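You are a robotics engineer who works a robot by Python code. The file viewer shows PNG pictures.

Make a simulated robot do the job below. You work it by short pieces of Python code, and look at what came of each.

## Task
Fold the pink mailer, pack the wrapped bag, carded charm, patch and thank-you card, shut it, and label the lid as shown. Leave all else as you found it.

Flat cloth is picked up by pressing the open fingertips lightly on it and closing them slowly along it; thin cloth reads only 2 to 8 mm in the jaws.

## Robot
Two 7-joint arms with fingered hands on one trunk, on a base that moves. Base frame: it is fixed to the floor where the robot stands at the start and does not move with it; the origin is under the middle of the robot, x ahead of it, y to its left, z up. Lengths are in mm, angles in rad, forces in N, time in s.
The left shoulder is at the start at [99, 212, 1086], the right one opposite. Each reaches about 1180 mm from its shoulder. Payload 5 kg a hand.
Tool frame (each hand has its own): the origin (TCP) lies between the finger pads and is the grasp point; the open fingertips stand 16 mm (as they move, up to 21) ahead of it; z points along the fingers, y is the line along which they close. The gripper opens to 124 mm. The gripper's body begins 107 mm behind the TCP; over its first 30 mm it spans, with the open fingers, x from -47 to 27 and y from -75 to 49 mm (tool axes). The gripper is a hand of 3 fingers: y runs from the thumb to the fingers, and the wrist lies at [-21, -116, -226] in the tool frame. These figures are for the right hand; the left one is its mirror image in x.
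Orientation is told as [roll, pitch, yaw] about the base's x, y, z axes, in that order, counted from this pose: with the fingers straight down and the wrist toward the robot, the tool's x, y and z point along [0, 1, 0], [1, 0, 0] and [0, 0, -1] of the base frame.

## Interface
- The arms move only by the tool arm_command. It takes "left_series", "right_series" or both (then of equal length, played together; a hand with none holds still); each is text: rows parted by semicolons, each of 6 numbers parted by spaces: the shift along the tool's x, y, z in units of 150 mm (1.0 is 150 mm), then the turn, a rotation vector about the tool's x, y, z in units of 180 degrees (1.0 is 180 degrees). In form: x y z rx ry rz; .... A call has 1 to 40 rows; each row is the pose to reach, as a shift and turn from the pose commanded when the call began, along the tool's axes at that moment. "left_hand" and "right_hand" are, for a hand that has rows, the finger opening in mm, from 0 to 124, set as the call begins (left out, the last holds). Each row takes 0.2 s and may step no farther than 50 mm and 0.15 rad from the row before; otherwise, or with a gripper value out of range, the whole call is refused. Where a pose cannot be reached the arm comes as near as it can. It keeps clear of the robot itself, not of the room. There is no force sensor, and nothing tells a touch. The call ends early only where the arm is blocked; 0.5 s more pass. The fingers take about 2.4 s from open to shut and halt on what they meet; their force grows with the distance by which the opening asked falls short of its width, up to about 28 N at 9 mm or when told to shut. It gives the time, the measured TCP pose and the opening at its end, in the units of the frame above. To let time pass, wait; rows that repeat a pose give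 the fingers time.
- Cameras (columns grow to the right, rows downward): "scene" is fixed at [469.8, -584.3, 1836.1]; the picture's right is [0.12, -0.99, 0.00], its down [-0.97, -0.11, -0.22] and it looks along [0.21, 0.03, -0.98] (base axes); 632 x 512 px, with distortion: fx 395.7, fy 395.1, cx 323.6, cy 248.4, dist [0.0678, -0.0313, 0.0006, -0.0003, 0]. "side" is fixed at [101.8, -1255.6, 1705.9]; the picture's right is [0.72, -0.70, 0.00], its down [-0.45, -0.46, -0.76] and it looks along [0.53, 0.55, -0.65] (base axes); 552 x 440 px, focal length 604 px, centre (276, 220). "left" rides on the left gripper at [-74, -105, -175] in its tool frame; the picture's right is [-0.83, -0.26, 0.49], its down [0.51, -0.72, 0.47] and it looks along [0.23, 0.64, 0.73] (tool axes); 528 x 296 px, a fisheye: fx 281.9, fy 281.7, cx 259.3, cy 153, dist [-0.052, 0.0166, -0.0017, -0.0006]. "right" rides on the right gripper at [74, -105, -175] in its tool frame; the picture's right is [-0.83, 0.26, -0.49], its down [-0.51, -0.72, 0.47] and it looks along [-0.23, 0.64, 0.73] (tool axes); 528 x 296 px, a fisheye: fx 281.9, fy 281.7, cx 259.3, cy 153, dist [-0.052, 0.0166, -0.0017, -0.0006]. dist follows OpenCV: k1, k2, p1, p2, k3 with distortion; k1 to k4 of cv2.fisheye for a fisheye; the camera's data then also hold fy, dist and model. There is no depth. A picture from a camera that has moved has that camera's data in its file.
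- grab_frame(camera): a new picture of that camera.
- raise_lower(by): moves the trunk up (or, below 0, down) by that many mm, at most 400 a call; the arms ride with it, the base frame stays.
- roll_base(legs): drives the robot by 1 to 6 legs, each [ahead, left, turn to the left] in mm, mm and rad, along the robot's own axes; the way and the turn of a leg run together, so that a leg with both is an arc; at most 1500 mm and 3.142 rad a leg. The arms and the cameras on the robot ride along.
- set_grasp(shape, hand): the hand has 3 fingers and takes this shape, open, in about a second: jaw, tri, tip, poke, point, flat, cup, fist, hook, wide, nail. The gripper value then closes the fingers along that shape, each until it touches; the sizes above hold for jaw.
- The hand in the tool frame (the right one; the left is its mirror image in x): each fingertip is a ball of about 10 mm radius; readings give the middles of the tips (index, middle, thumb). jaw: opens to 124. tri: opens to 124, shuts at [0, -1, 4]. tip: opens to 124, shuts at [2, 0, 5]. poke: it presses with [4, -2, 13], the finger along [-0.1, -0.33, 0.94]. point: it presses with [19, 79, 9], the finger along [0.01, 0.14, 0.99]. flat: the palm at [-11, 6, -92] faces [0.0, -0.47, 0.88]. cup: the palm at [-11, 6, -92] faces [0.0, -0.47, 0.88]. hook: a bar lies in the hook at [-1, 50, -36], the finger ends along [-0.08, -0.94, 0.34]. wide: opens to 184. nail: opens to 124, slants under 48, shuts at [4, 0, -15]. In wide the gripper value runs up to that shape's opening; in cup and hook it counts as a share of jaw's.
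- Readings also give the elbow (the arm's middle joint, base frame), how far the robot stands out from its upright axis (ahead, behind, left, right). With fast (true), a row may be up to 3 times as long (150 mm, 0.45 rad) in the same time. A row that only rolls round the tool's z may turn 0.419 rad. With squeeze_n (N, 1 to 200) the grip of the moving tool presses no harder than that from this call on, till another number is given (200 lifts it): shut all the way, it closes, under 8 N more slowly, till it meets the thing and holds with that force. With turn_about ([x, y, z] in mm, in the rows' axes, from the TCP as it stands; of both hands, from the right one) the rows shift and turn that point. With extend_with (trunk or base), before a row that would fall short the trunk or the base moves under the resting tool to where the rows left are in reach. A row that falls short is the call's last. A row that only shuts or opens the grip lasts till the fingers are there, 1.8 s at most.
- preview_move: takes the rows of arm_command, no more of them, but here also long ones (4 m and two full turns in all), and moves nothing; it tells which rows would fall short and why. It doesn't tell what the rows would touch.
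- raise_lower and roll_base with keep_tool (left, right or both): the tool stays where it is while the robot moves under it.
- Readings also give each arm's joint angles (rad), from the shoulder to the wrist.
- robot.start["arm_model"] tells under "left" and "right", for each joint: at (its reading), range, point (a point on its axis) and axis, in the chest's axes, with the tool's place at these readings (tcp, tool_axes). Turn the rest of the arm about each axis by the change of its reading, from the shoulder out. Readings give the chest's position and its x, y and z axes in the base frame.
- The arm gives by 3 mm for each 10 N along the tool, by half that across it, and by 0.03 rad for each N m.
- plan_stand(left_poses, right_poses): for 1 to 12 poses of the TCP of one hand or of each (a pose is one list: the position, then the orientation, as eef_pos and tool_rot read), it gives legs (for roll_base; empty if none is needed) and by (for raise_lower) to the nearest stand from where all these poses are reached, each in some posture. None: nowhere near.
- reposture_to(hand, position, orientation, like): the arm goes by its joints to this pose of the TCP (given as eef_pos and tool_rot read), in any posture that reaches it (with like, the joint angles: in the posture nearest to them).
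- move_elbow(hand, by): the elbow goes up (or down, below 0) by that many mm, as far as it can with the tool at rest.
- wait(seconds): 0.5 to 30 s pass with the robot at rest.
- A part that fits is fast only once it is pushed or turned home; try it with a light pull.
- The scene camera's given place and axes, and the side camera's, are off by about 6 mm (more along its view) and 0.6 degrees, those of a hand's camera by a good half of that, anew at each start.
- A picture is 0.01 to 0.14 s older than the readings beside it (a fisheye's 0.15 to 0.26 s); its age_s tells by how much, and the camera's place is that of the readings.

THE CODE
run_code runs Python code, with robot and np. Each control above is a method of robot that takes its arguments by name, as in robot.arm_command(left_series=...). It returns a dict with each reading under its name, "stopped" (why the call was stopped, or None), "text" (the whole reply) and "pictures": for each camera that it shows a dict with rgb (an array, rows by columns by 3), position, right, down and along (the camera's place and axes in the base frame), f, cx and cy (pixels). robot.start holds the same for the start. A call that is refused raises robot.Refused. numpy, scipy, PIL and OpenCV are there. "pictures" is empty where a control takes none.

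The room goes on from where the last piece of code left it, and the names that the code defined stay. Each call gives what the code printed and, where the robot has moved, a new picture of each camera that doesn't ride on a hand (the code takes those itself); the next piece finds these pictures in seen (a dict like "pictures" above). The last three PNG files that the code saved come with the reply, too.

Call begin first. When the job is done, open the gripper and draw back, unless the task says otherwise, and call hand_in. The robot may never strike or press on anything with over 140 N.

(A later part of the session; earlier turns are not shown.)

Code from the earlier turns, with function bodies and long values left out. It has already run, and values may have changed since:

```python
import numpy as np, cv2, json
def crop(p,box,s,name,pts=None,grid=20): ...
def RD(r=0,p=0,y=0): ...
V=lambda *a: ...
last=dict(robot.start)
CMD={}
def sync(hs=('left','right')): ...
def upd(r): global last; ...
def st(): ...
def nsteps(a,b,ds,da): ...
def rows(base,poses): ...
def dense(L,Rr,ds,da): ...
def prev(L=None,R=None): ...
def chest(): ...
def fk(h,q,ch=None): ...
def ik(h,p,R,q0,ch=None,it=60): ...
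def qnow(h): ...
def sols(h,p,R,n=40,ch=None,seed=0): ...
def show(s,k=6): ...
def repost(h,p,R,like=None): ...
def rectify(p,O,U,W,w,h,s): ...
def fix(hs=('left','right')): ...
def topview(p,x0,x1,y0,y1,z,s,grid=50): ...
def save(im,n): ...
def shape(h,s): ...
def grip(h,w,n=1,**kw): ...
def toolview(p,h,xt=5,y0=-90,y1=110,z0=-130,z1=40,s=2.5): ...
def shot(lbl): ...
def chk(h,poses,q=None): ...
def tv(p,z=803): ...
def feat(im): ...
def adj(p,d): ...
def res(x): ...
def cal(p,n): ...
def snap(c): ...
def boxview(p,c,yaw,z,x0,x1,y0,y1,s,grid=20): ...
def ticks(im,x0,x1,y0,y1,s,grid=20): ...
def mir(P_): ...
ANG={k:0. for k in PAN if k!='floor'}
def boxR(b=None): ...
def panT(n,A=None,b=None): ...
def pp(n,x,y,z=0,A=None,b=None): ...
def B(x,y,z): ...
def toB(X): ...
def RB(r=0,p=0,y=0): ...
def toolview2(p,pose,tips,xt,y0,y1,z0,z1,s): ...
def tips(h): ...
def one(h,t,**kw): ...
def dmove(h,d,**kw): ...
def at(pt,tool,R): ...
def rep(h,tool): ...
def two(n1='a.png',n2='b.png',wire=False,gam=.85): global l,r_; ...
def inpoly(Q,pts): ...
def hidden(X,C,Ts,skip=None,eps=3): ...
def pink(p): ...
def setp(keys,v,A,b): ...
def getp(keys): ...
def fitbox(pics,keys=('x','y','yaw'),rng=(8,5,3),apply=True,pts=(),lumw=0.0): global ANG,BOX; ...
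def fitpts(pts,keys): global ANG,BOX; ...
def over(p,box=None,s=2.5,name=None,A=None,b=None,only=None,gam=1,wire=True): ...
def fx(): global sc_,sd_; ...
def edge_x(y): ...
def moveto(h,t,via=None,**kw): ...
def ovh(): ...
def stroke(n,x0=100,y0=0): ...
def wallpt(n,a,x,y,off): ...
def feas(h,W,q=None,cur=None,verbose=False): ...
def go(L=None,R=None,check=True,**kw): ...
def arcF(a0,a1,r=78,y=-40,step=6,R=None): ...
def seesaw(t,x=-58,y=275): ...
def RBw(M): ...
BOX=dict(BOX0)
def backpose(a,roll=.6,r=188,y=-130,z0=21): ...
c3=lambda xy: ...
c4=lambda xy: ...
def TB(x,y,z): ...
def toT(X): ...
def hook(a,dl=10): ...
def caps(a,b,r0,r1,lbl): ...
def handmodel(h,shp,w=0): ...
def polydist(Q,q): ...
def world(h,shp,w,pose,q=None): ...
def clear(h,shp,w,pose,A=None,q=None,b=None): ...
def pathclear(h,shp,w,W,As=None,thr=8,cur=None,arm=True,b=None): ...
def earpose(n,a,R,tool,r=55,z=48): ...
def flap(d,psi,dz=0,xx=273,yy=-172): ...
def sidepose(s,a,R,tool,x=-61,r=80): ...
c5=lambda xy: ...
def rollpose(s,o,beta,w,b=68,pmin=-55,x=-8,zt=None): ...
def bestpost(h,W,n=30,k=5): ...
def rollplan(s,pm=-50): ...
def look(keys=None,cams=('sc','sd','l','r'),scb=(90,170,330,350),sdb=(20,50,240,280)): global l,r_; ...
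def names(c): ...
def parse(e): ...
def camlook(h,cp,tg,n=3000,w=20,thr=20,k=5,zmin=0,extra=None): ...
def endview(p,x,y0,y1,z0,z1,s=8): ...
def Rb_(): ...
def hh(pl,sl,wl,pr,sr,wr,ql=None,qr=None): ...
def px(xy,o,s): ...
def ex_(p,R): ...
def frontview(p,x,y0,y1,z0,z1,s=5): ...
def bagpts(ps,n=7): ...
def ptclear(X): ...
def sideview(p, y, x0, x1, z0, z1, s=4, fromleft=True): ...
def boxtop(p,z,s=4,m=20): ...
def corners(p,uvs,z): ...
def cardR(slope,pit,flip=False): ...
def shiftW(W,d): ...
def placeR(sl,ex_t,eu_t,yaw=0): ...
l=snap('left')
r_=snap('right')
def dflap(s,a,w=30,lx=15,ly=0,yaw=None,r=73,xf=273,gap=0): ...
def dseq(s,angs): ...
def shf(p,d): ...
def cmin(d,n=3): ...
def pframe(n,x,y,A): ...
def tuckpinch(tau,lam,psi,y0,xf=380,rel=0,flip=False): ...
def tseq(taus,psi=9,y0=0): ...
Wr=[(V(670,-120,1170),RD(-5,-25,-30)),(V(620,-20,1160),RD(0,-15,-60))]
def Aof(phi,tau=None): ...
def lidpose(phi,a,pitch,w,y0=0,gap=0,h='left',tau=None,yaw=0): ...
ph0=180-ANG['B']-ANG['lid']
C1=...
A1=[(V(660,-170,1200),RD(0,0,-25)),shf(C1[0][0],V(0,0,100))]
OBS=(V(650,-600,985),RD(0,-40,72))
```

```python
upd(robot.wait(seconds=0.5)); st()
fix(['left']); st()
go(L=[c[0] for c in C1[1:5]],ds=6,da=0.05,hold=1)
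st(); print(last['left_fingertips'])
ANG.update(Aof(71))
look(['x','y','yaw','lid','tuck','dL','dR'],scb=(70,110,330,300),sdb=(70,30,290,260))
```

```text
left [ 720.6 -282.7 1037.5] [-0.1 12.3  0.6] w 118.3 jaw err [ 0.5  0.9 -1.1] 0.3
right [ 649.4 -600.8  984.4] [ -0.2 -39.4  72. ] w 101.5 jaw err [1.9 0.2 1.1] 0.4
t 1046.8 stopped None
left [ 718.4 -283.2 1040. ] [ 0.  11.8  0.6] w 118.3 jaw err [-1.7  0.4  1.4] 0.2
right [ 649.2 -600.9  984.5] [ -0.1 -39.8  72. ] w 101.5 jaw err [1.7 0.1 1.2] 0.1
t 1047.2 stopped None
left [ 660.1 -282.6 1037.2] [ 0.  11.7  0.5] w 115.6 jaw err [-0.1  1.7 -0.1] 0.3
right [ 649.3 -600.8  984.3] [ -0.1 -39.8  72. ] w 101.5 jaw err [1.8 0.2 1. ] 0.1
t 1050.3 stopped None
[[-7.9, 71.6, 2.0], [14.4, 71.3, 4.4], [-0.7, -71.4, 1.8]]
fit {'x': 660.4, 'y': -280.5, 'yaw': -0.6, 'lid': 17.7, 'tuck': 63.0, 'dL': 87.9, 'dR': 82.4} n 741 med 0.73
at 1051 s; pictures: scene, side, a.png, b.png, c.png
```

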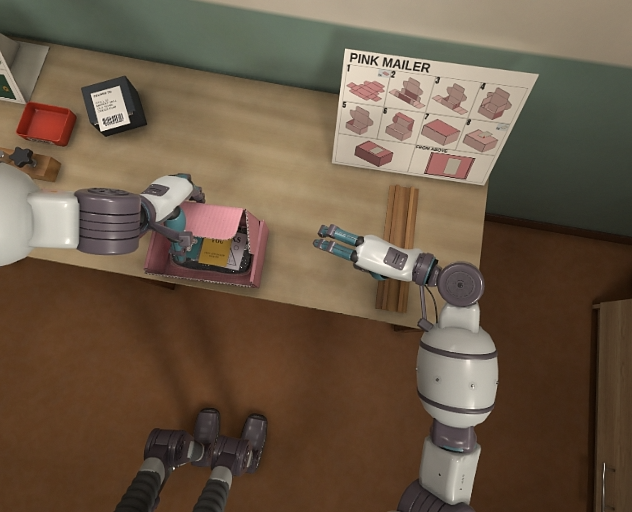

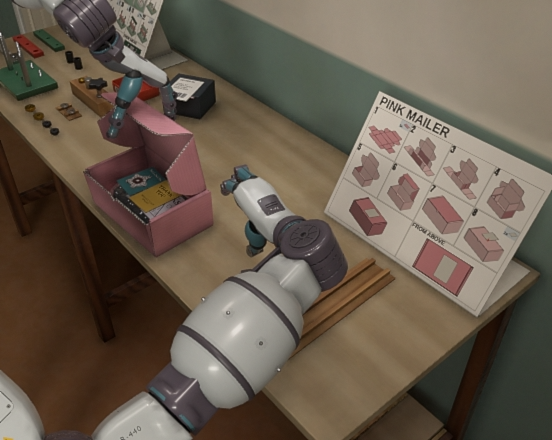

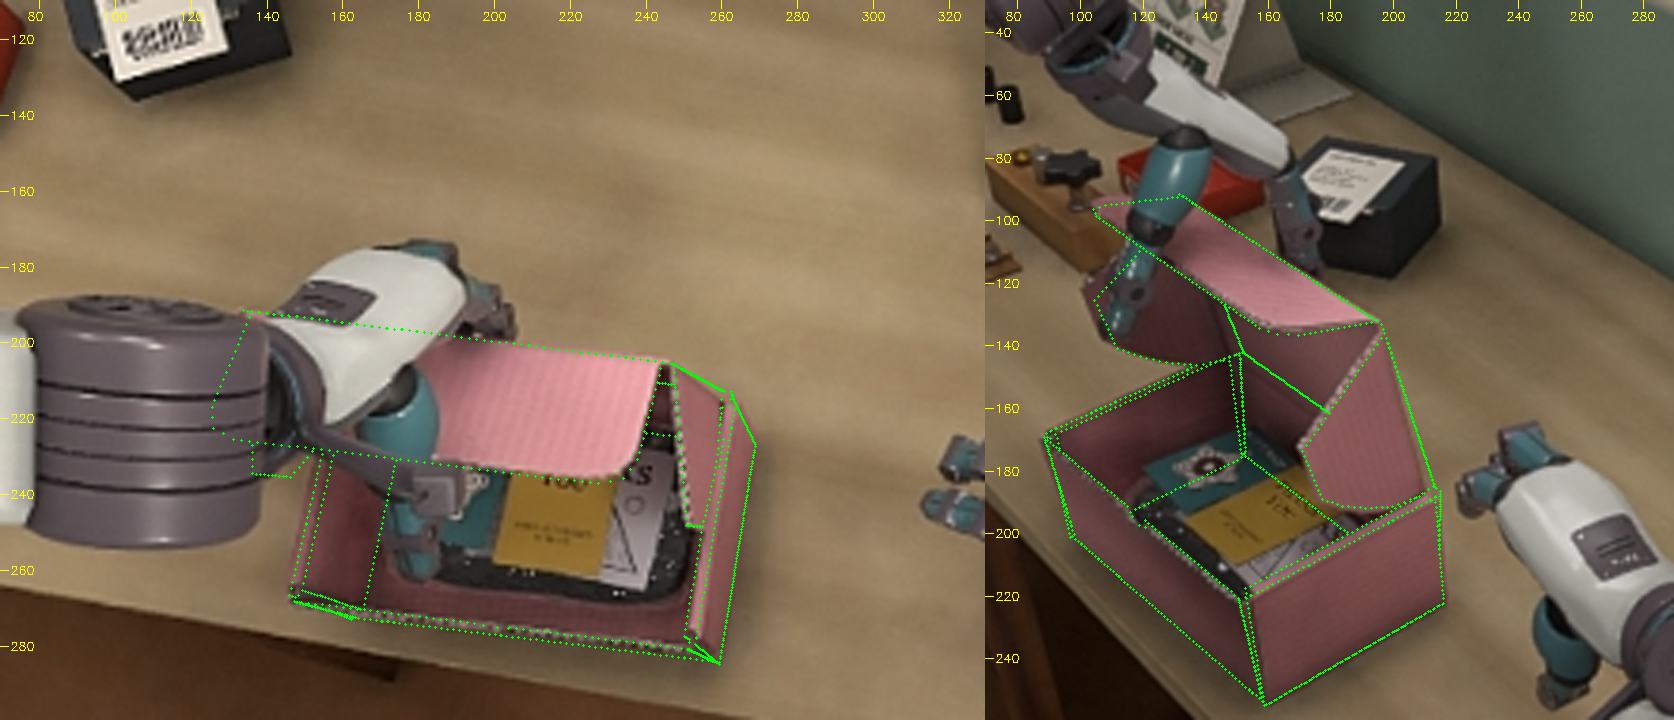

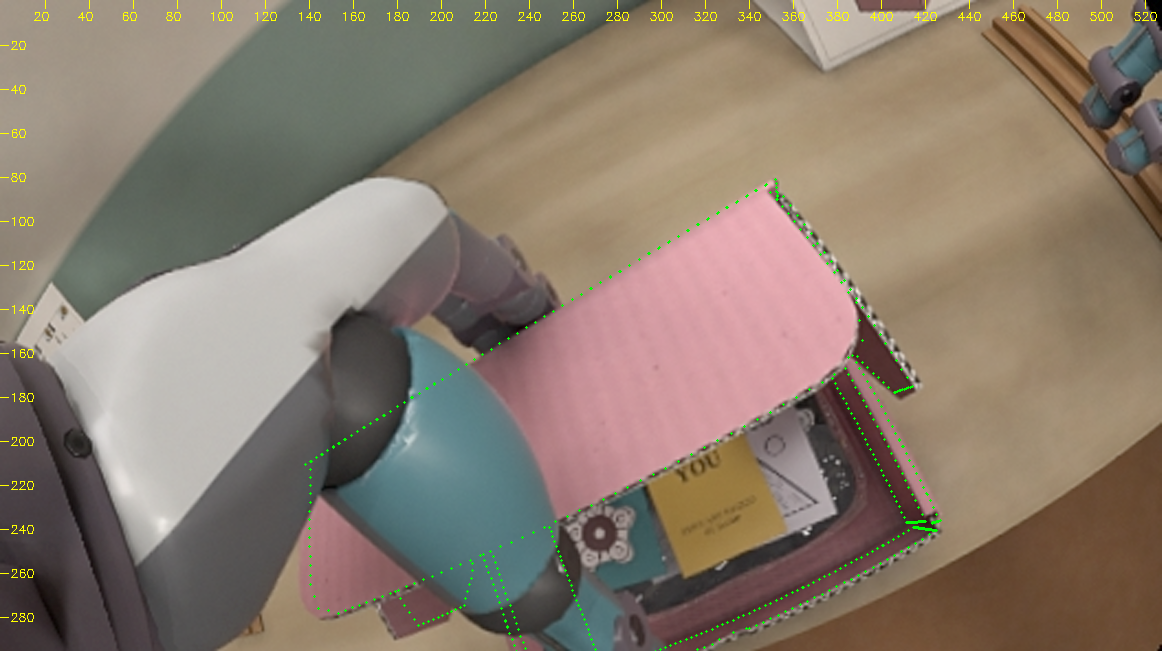

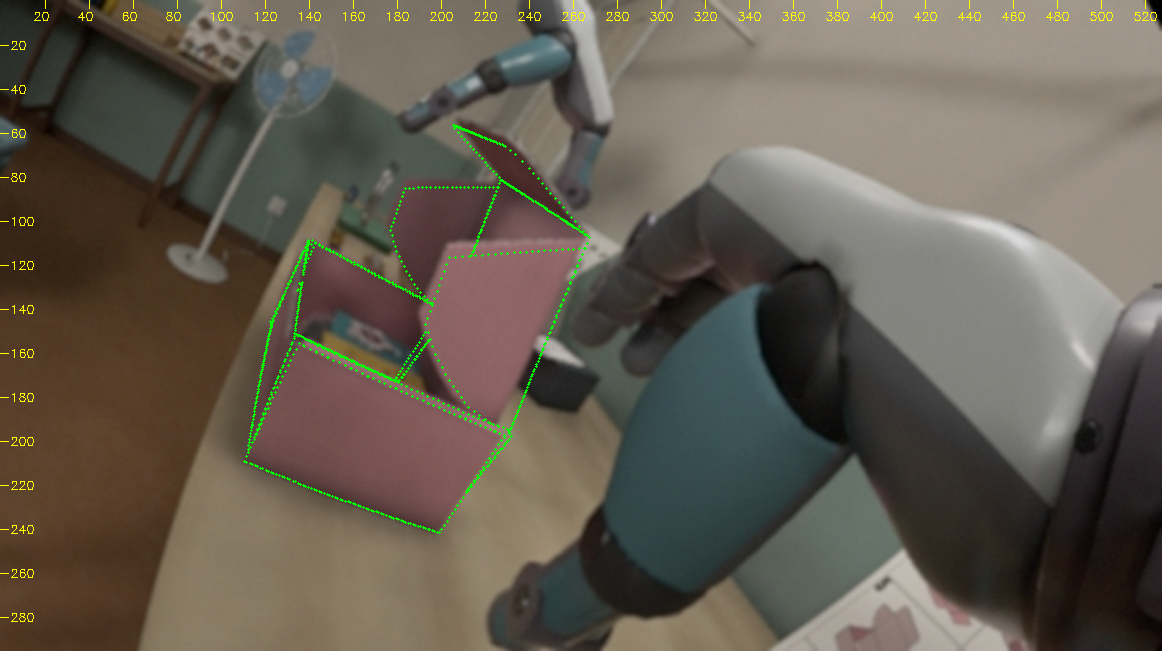

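```python
import copy
Bsave=copy.deepcopy(BOX); Asave=dict(ANG)
fitbox([sc_,sd_,l,r_],['x','y','yaw','ry','z','B','lid','tuck','dL','dR'])
print(BOX,ANG['B'])
crop(r_,(100,70,290,250),6,'a.png')
crop(sd_,(80,80,240,270),6,'b.png')
crop(sc_,(130,180,290,300),7,'c.png')
```

```text
fit {'x': 660.5, 'y': -281.0, 'yaw': -0.4, 'ry': 0.2, 'z': 803.2, 'B': 89.6, 'lid': 10.5, 'tuck': 64.1, 'dL': 81.5, 'dR': 83.5} n 739 med 0.67
{'c': array([ 660.5, -281. ,  803.2]), 'yaw': np.float64(-0.3601822385884849), 'rx': 0, 'ry': np.float64(0.16225106054911212)} 89.60428156589691
at 1051 s; pictures: a.png, b.png, c.png
```

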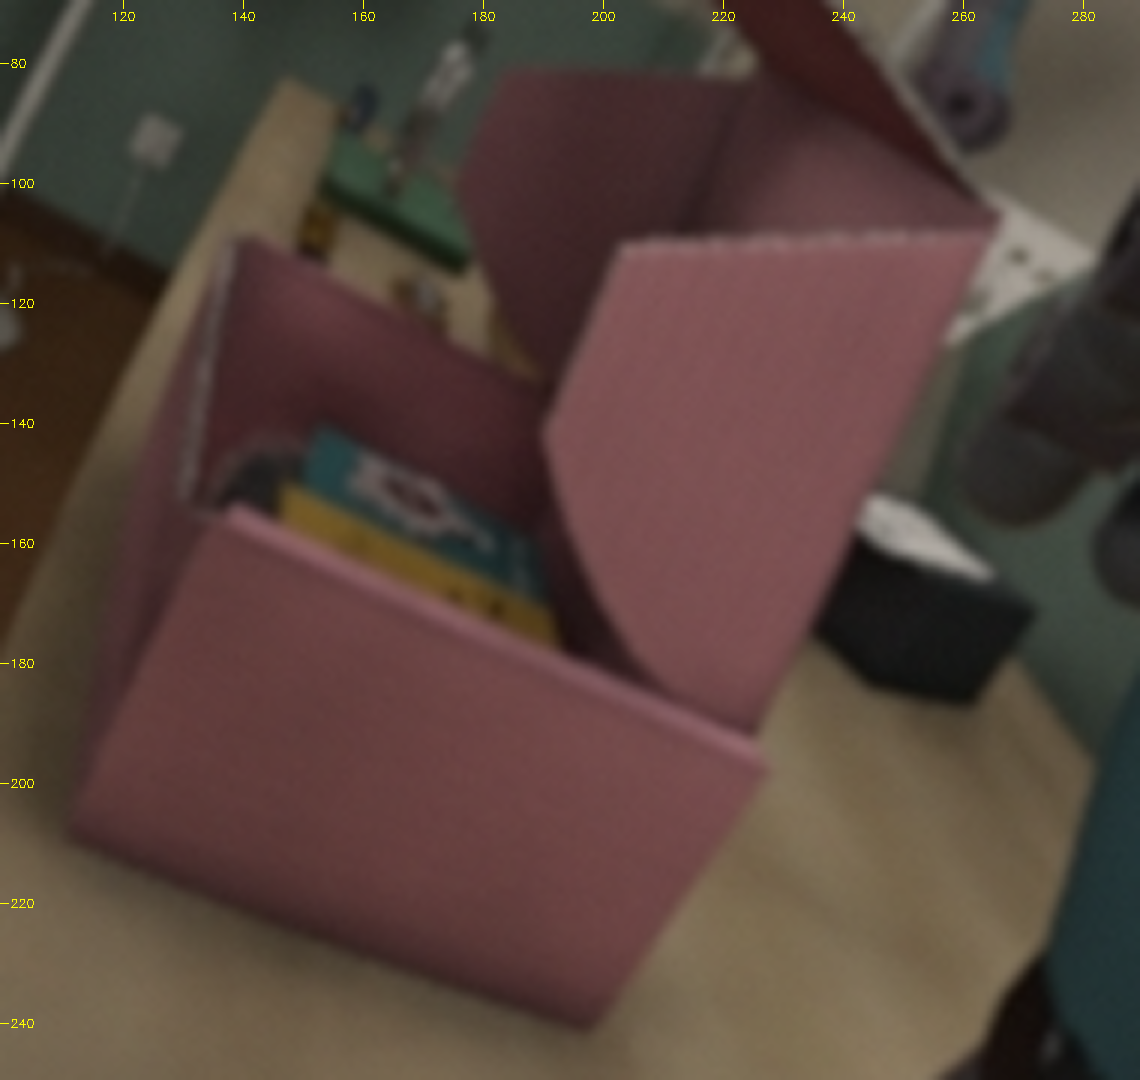

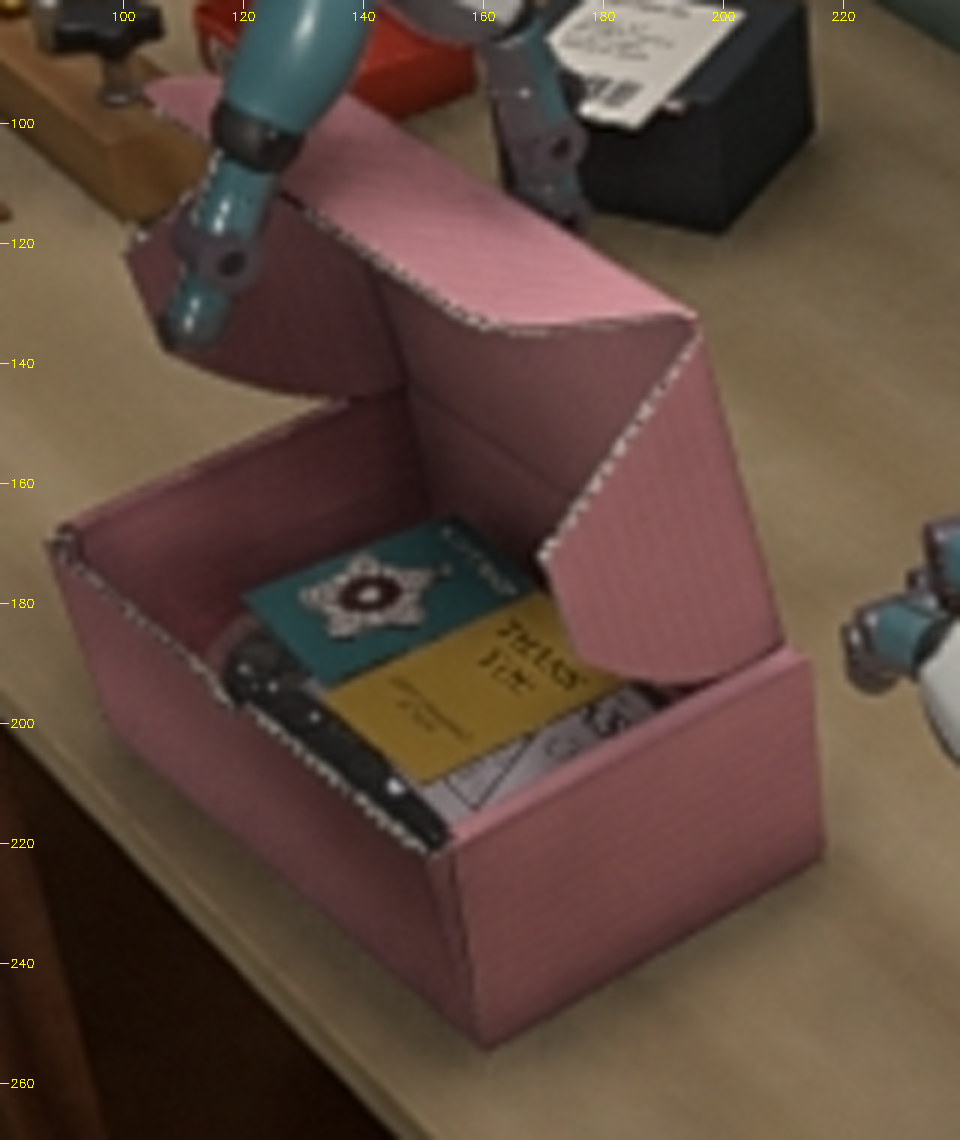

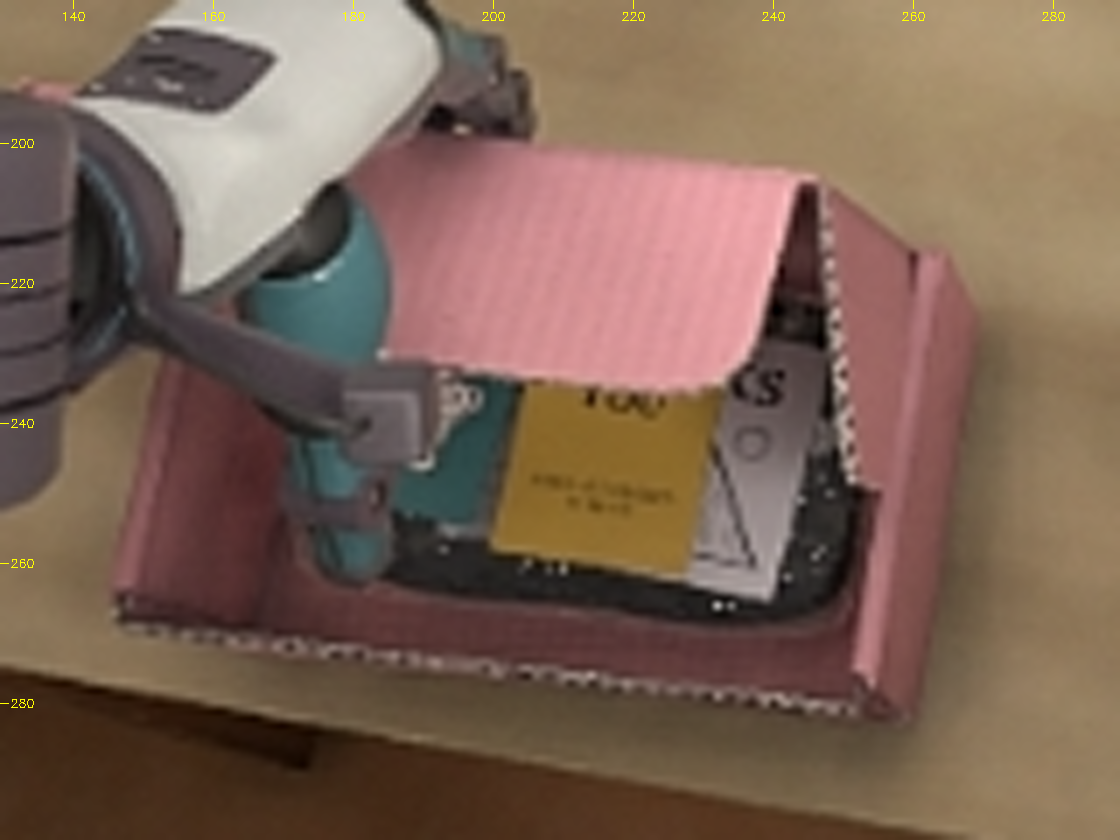

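```python
BOX['c'][2]=801;BOX['ry']=0
go(L=[C1[3][0],C1[2][0],C1[1][0],shf(C1[0][0],V(5,0,0))],ds=10)
go(R=[(V(650,-620,1000),RD(45,-10,15))])
shape('right','wide'); print(last['right_width'],last['right_fingertips'])
grip('right',160,n=1,squeeze_n=8); print(last['right_width'],last['right_fingertips'])
st(); print(last['right_elbow'])
ANG['B']=86;ANG['lid']=1
look(['x','y','yaw','B','lid','tuck','dL','dR'],scb=(120,110,420,330),sdb=(70,30,350,300))
```

```text
178.0 [[8.6, 99.1, -17.7], [-14.9, 99.4, -17.6], [0.1, -101.5, -17.5]]
157.2 [[8.4, 87.9, -7.4], [-15.5, 89.5, -6.3], [-0.2, -87.7, -7.9]]
left [ 723.4 -283.8 1039.9] [ 0.  11.8  0.7] w 111.5 jaw err [-1.7 -0.2  1.3] 0.2
right [ 651.8 -619.6 1000.9] [45.1 -9.8 15.2] w 157.2 wide err [1.8 0.4 0.9] 0.3
t 1060.1 stopped None
[127.9, -894.1, 1097.7]
fit {'x': 649.2, 'y': -278.4, 'yaw': -1.5, 'B': 84.5, 'lid': -0.7, 'tuck': 69.5, 'dL': 80.8, 'dR': 79.3} n 818 med 0.7
at 1061 s; pictures: scene, side, a.png, b.png, c.png
```

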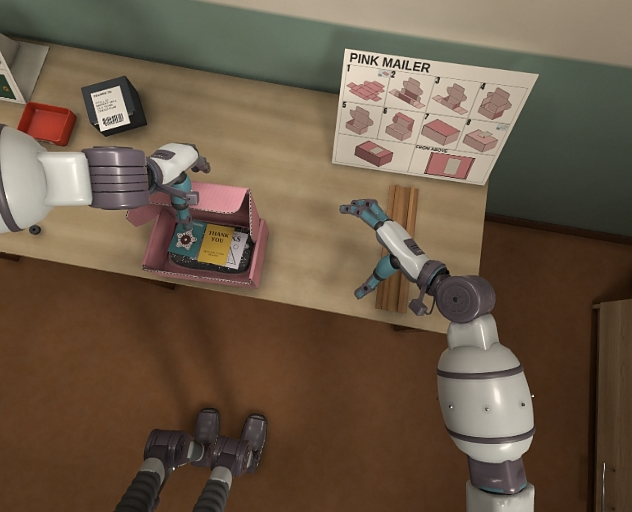

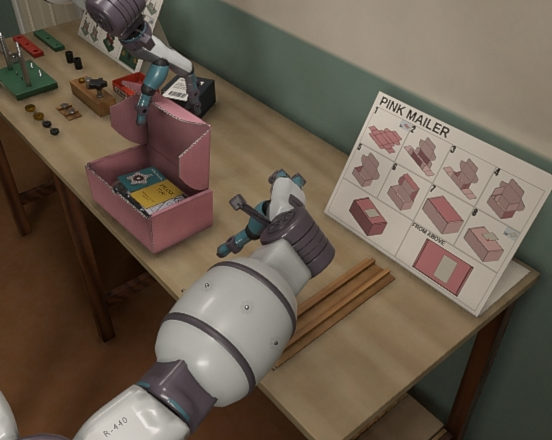

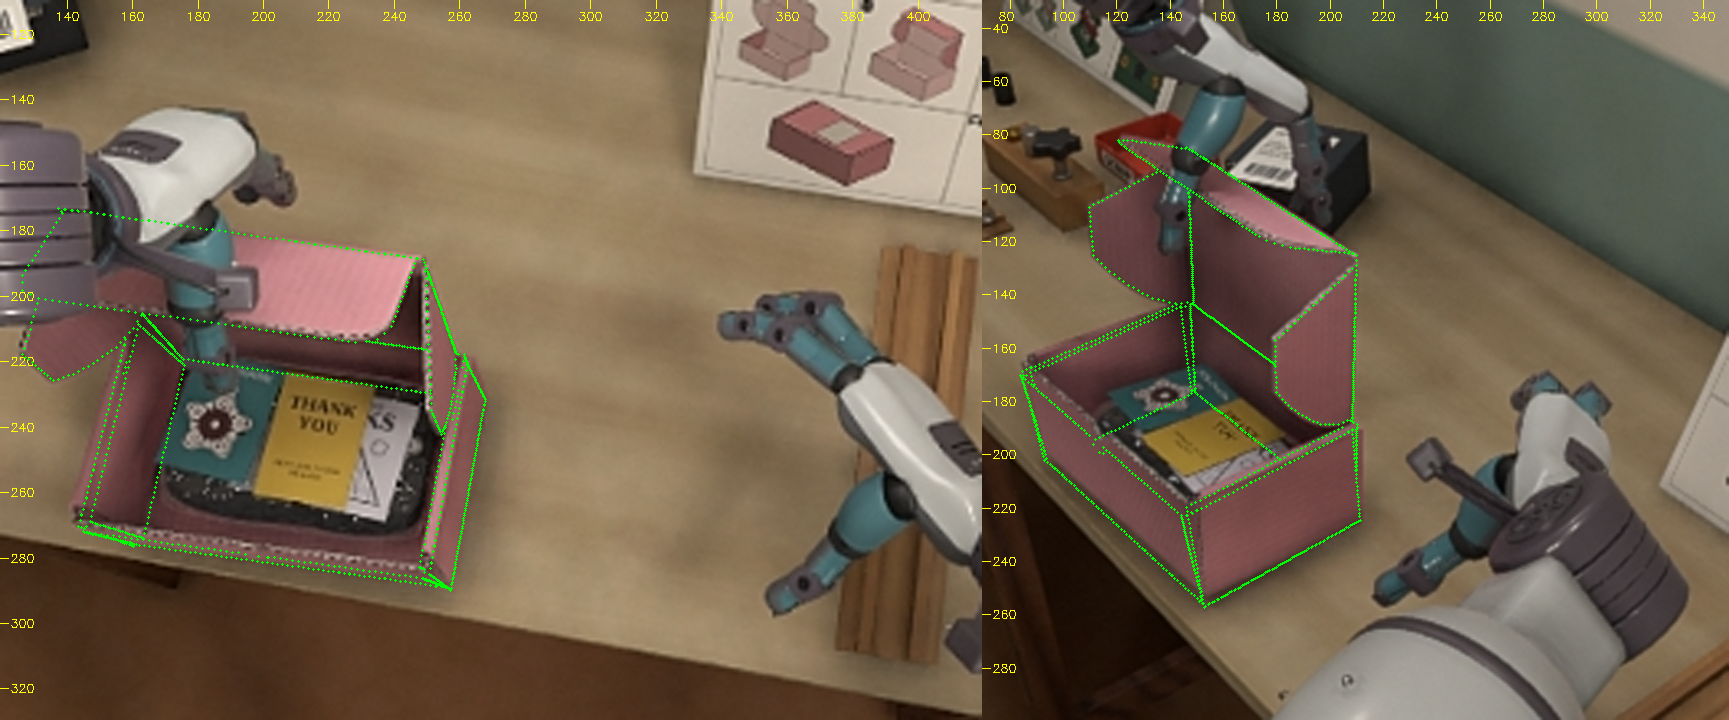

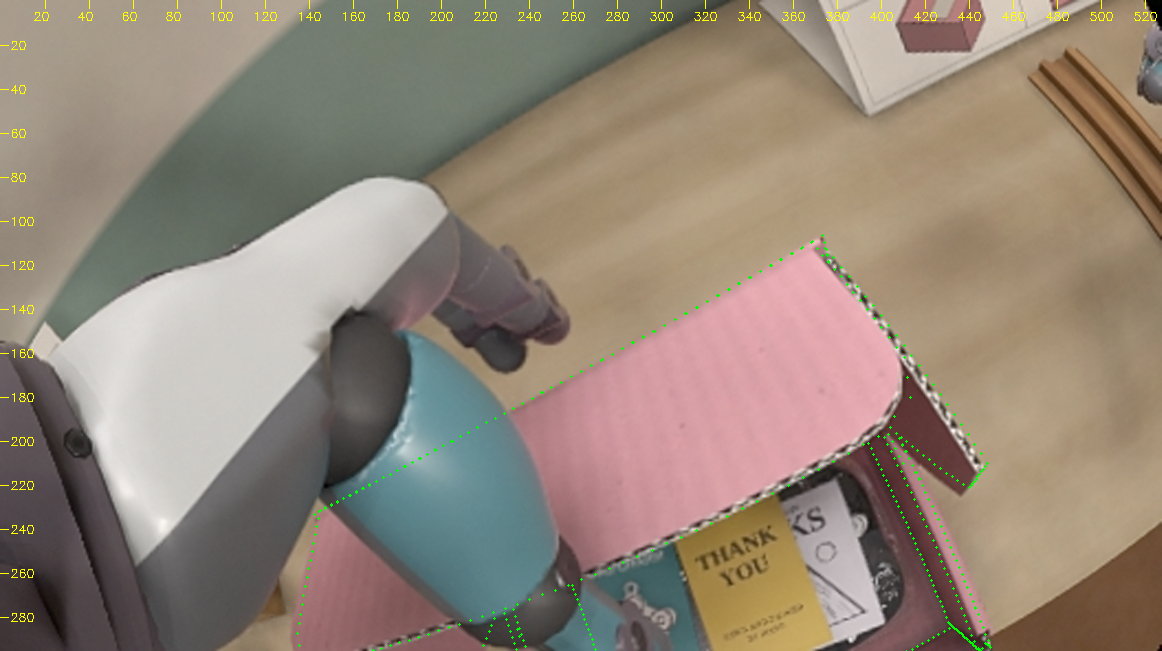

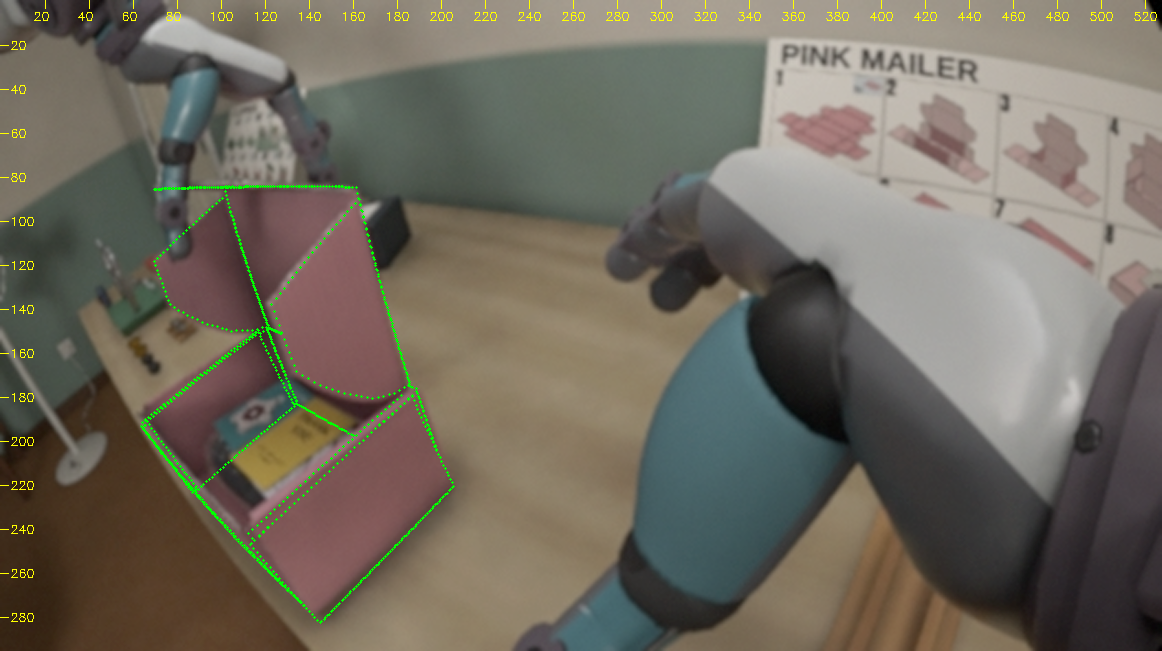

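```python
fitbox([sc_,sd_,r_],['x','y','yaw','ry','F','B','oL','oR','lid','tuck','dL','dR'])
crop(r_,(50,60,230,290),5,'a.png')
crop(sd_,(70,80,230,270),6,'b.png')
crop(sc_,(115,170,285,300),7,'c.png')
```

```text
fit {'x': 650.0, 'y': -277.3, 'yaw': -1.7, 'ry': 2.6, 'F': 82.6, 'B': 88.0, 'oL': 82.6, 'oR': 96.3, 'lid': -2.9, 'tuck': 70.1, 'dL': 79.4, 'dR': 79.5} n 833 med 0.55
at 1061 s; pictures: a.png, b.png, c.png
```

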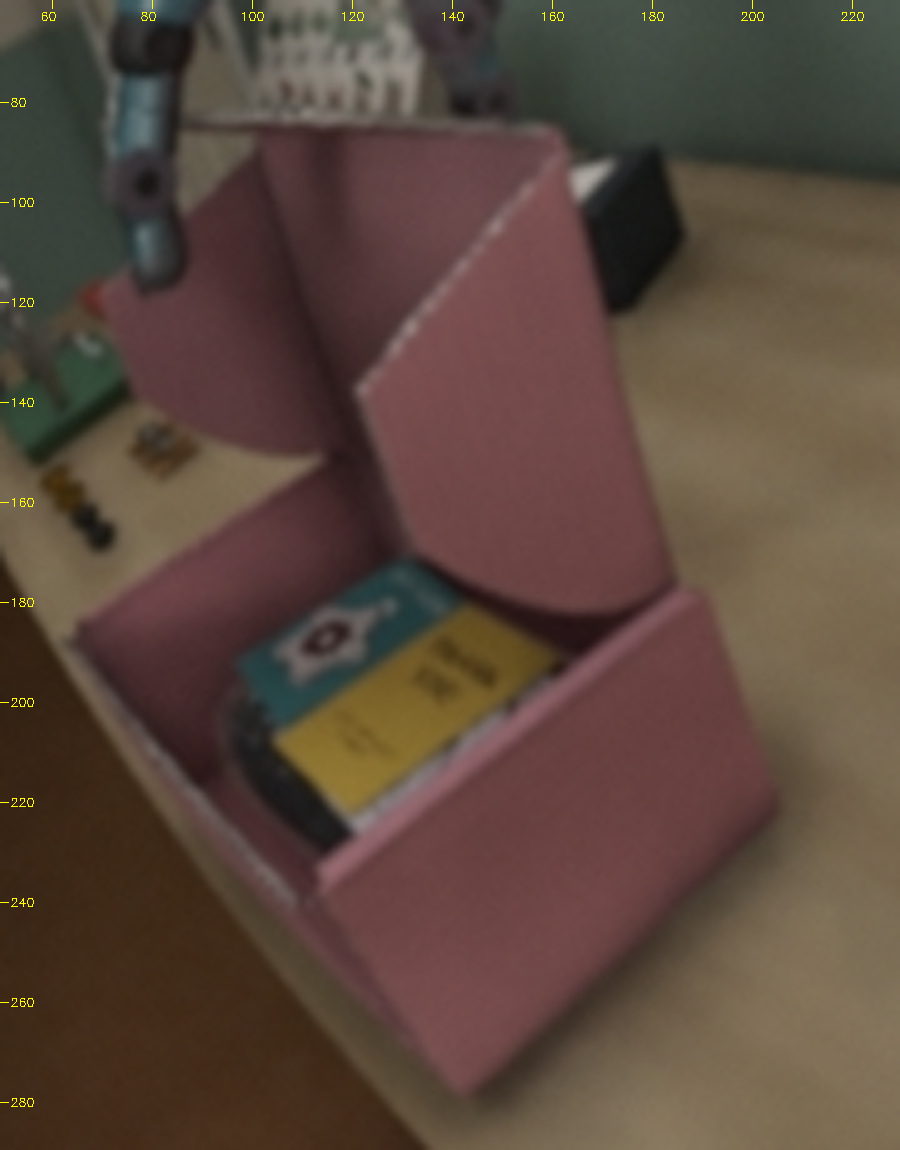

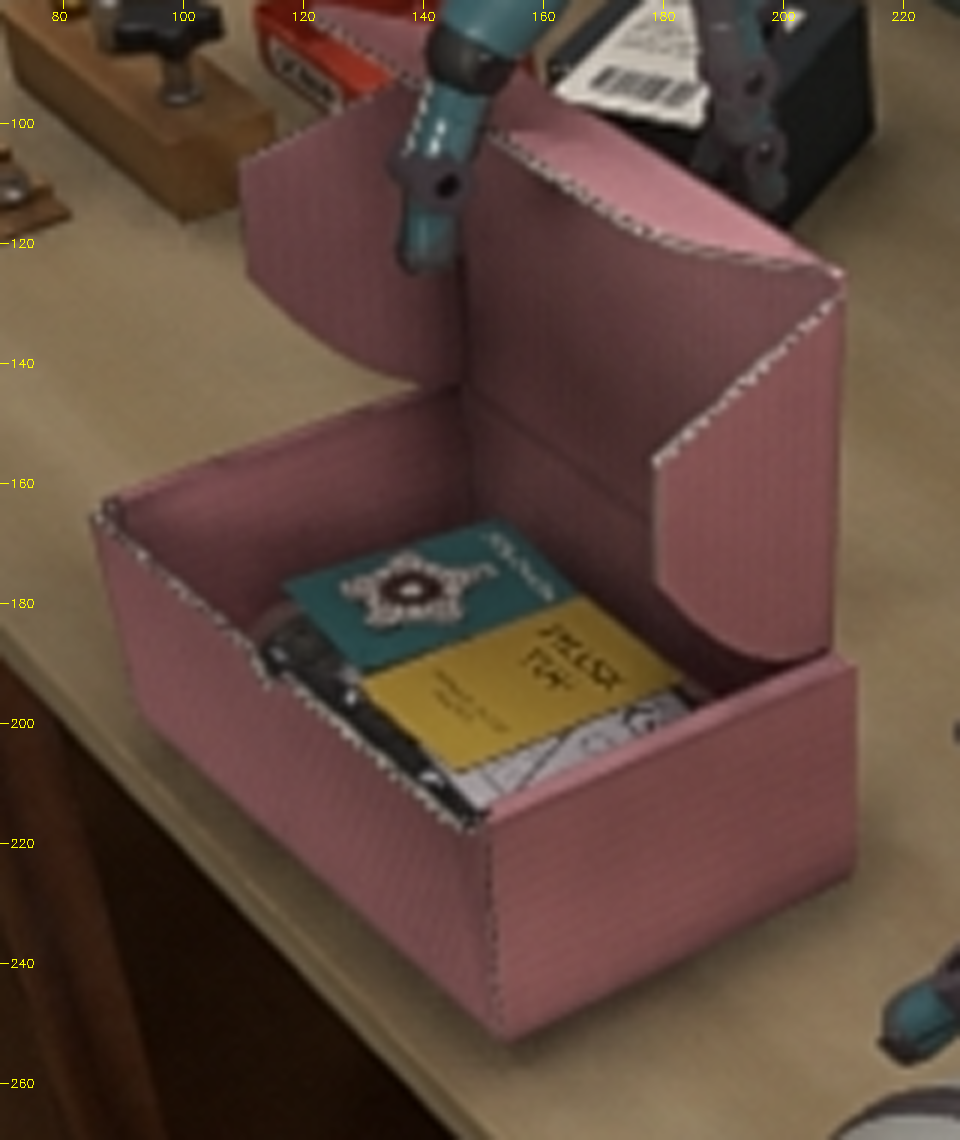

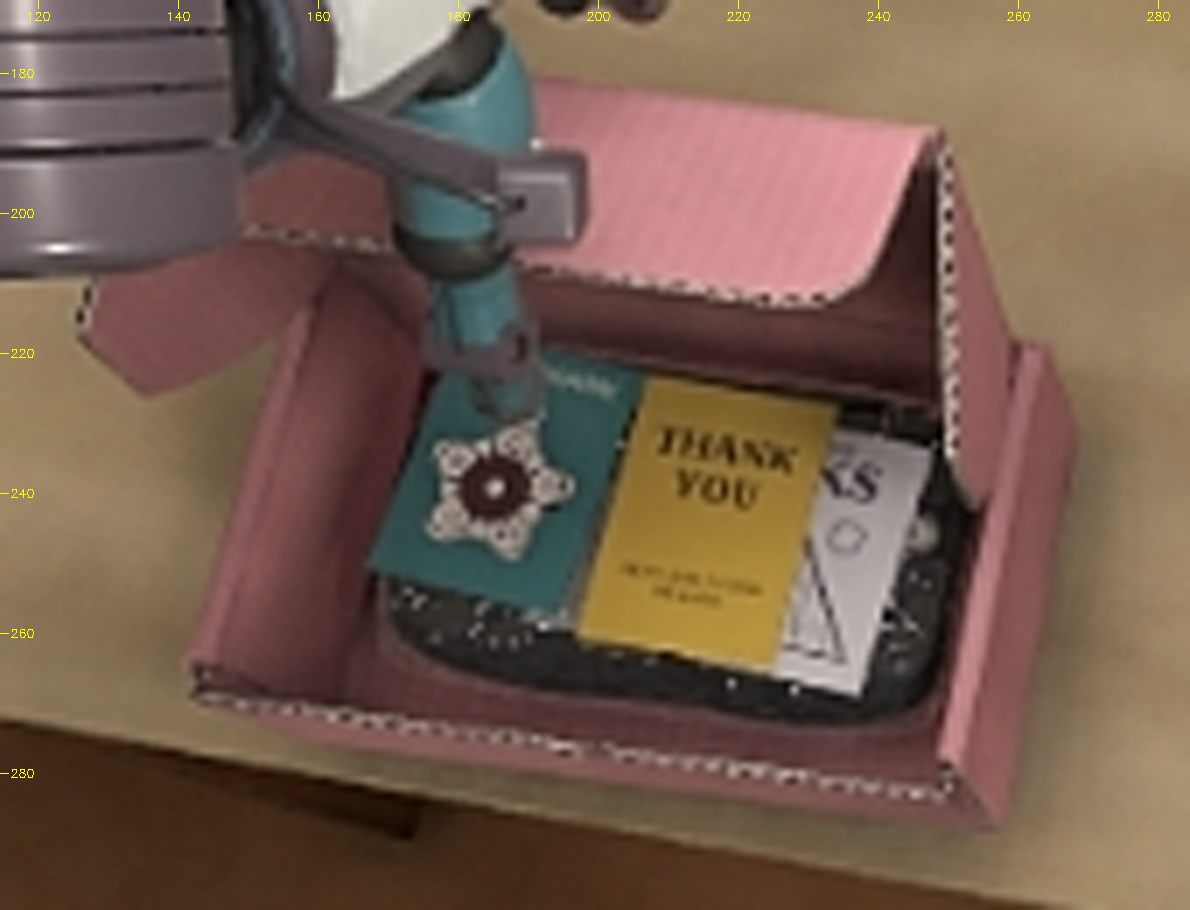

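```python
print(last['left_fingertips'])
go(L=[shf(CMD['left'],V(-20,0,0))],ds=4,hold=2)
BOX['ry']=0; ANG.update(F=87,B=85,oL=90,oR=90,lid=1,tuck=65)
look(['x','y','yaw','B','lid','tuck','dL','dR'],scb=(110,150,320,310),sdb=(60,60,260,280))
print(tips('left'))
```

```text
[[-9.0, 71.0, 4.2], [14.9, 70.6, 4.5], [-0.7, -67.1, 2.3]]
fit {'x': 646.8, 'y': -280.0, 'yaw': -1.6, 'B': 89.1, 'lid': -1.7, 'tuck': 64.6, 'dL': 79.9, 'dR': 82.8} n 905 med 0.6
[[ 773.1 -292.8 1019.7]
 [ 772.4 -268.9 1019.5]
 [ 638.5 -286.1 1049. ]]
at 1065 s; pictures: scene, side, a.png, b.png, c.png
```

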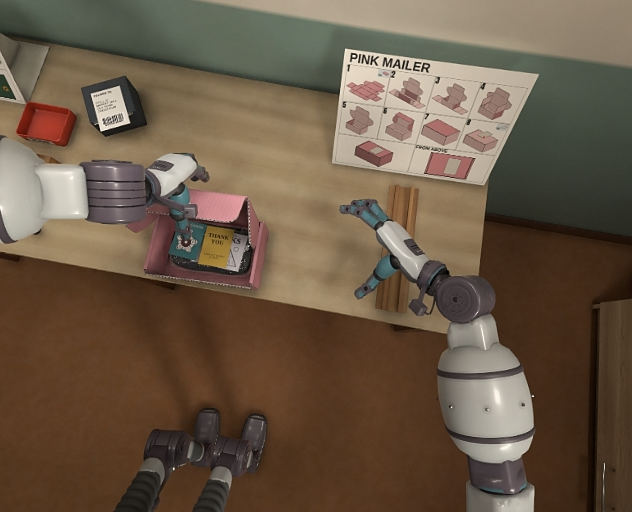

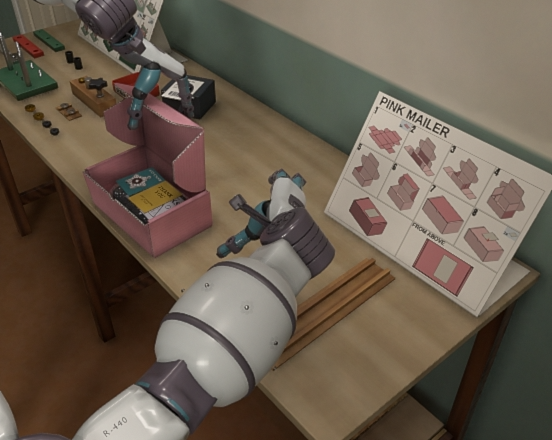

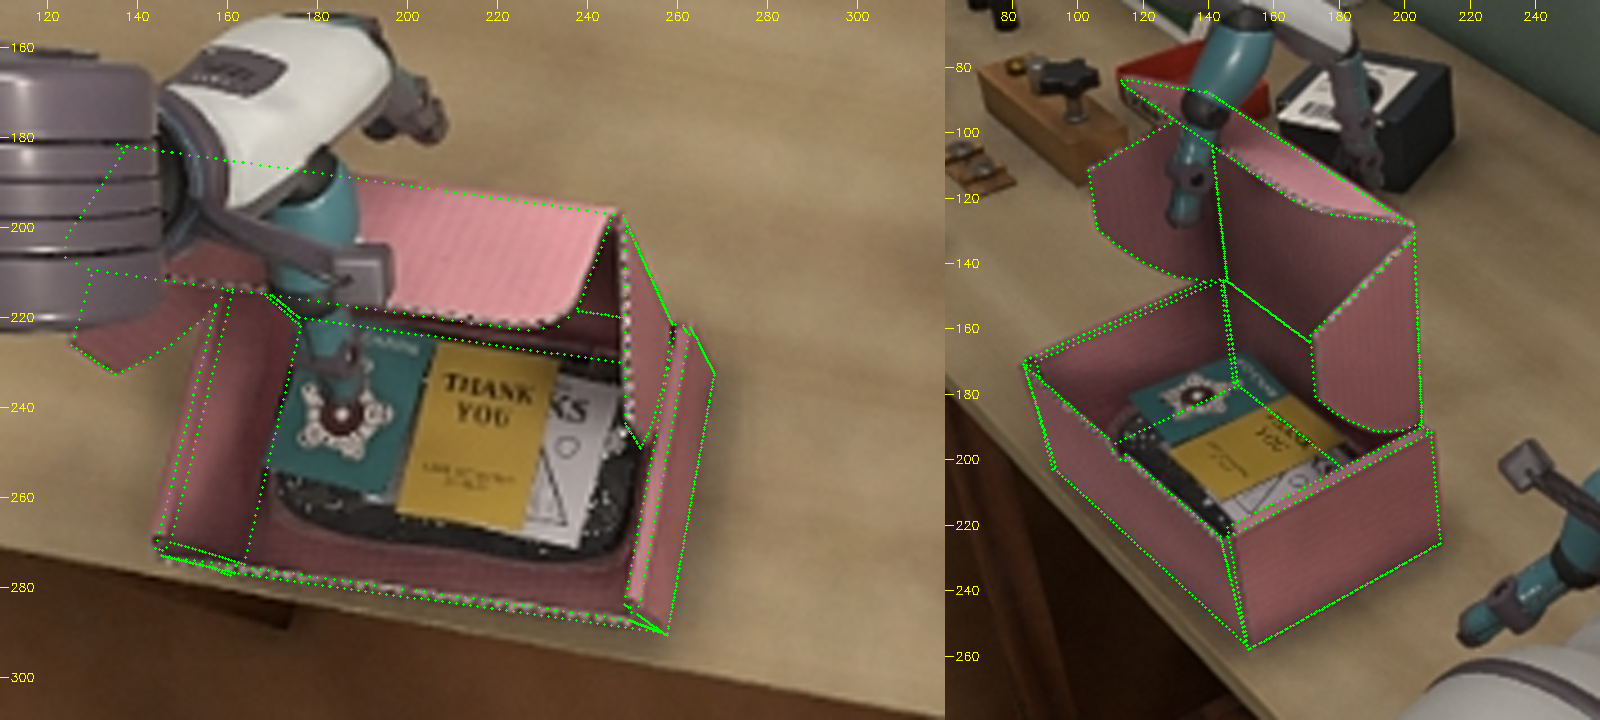

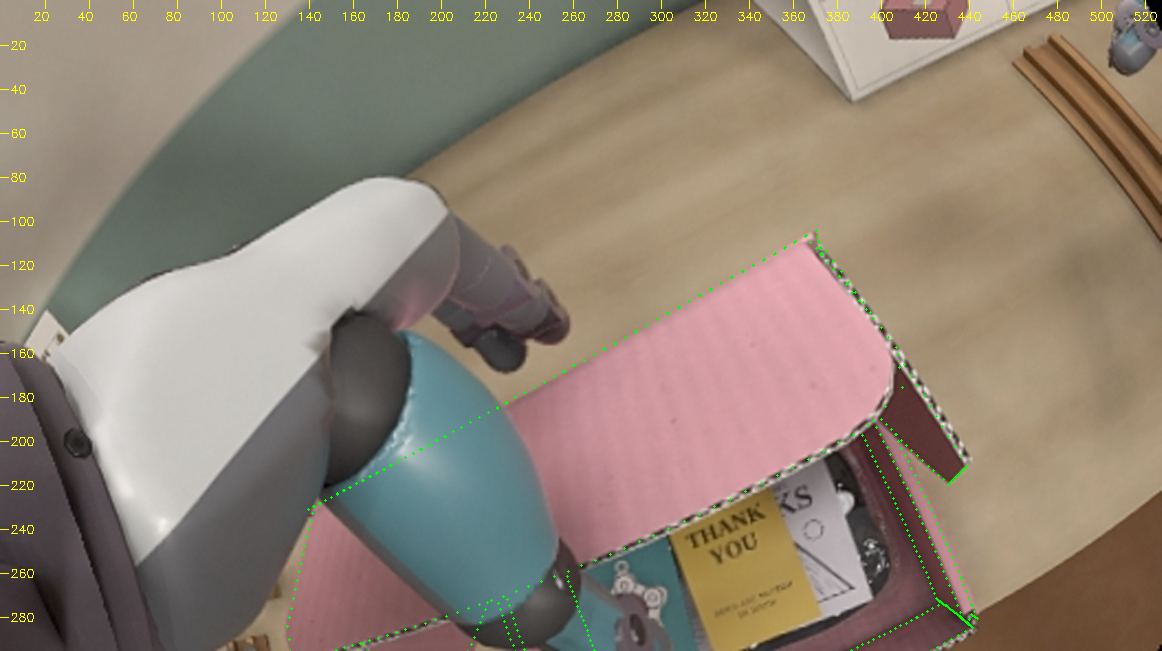

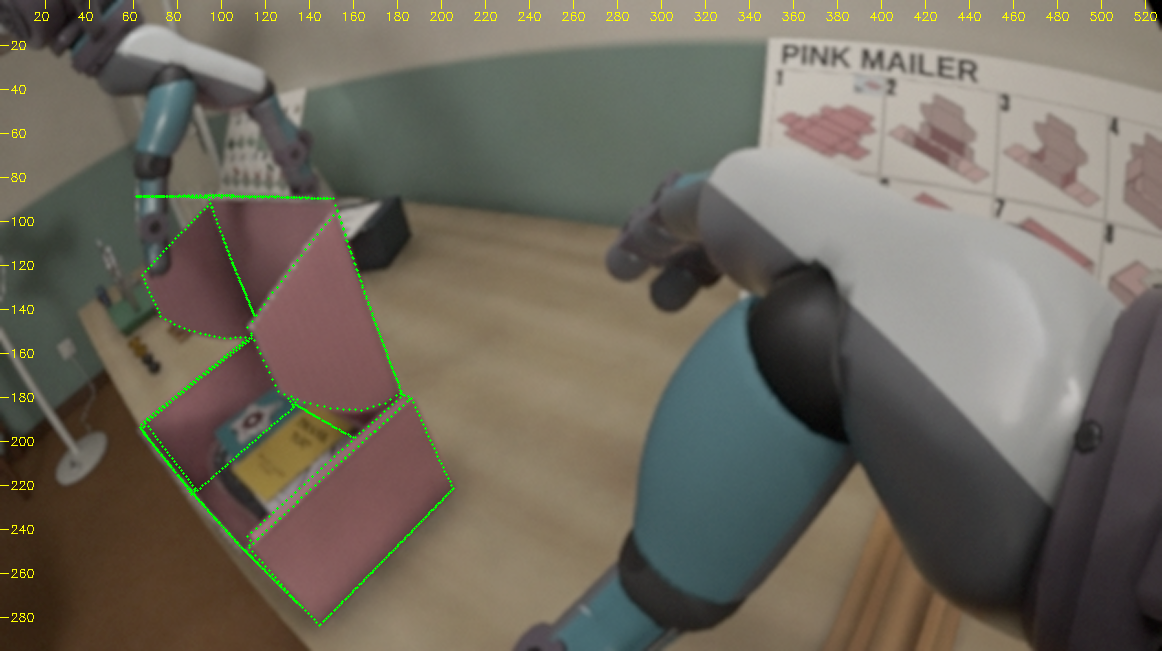

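```python
go(L=[shf(CMD['left'],V(-6,0,0)),shf(CMD['left'],V(0,0,100))],ds=12)
Rh=RB(65,0,0)
HOLD=(B(0,-112,31)+Rh[:,2]*7,Rh)
Wh=[(HOLD[0]-Rh[:,2]*110+V(0,0,30),Rh),(HOLD[0]-Rh[:,2]*45,Rh),HOLD]
print(feas('right',Wh+[shf(HOLD,V(40,0,0))],verbose=True))
go(R=Wh[:2],rh=184); upd(robot.wait(seconds=0.5)); fix(['right']); st()
print(last['right_fingertips'],np.round([toB(t) for t in tips('right')],1), last['right_elbow'])
look(['x','y','yaw','B','lid','tuck','dL','dR'],scb=(130,150,380,340),sdb=(60,60,300,320))
```

```text
right ok margin 0.62 lowest elbow 963 [0.64, 0.83, -0.6, 1.76, 1.65, -0.41, 0.39]
True
left [ 703.8 -282.2 1137.7] [ 0.  11.8  0.7] w 120.9 jaw err [-1.3  1.4 -0.9] 0.2
right [ 643.6 -427.5  846.8] [64.9  0.2 -1.4] w 183.2 wide err [ 0.8 -1.1 -0.1] 0.3
t 1072.5 stopped None
[[9.6, 100.8, -18.6], [-16.7, 101.8, -17.7], [0.1, -102.1, -20.2]] [[ 101.7 -159.9   63.3]
 [ 102.7 -170.3   39.1]
 [-101.2 -166.1   56. ]] [127.9, -831.4, 991.4]
fit {'x': 648.7, 'y': -277.9, 'yaw': -1.4, 'B': 90.1, 'lid': -1.3, 'tuck': 64.1, 'dL': 81.8, 'dR': 81.4} n 843 med 0.74
at 1072 s; pictures: scene, side, a.png, b.png, c.png
```

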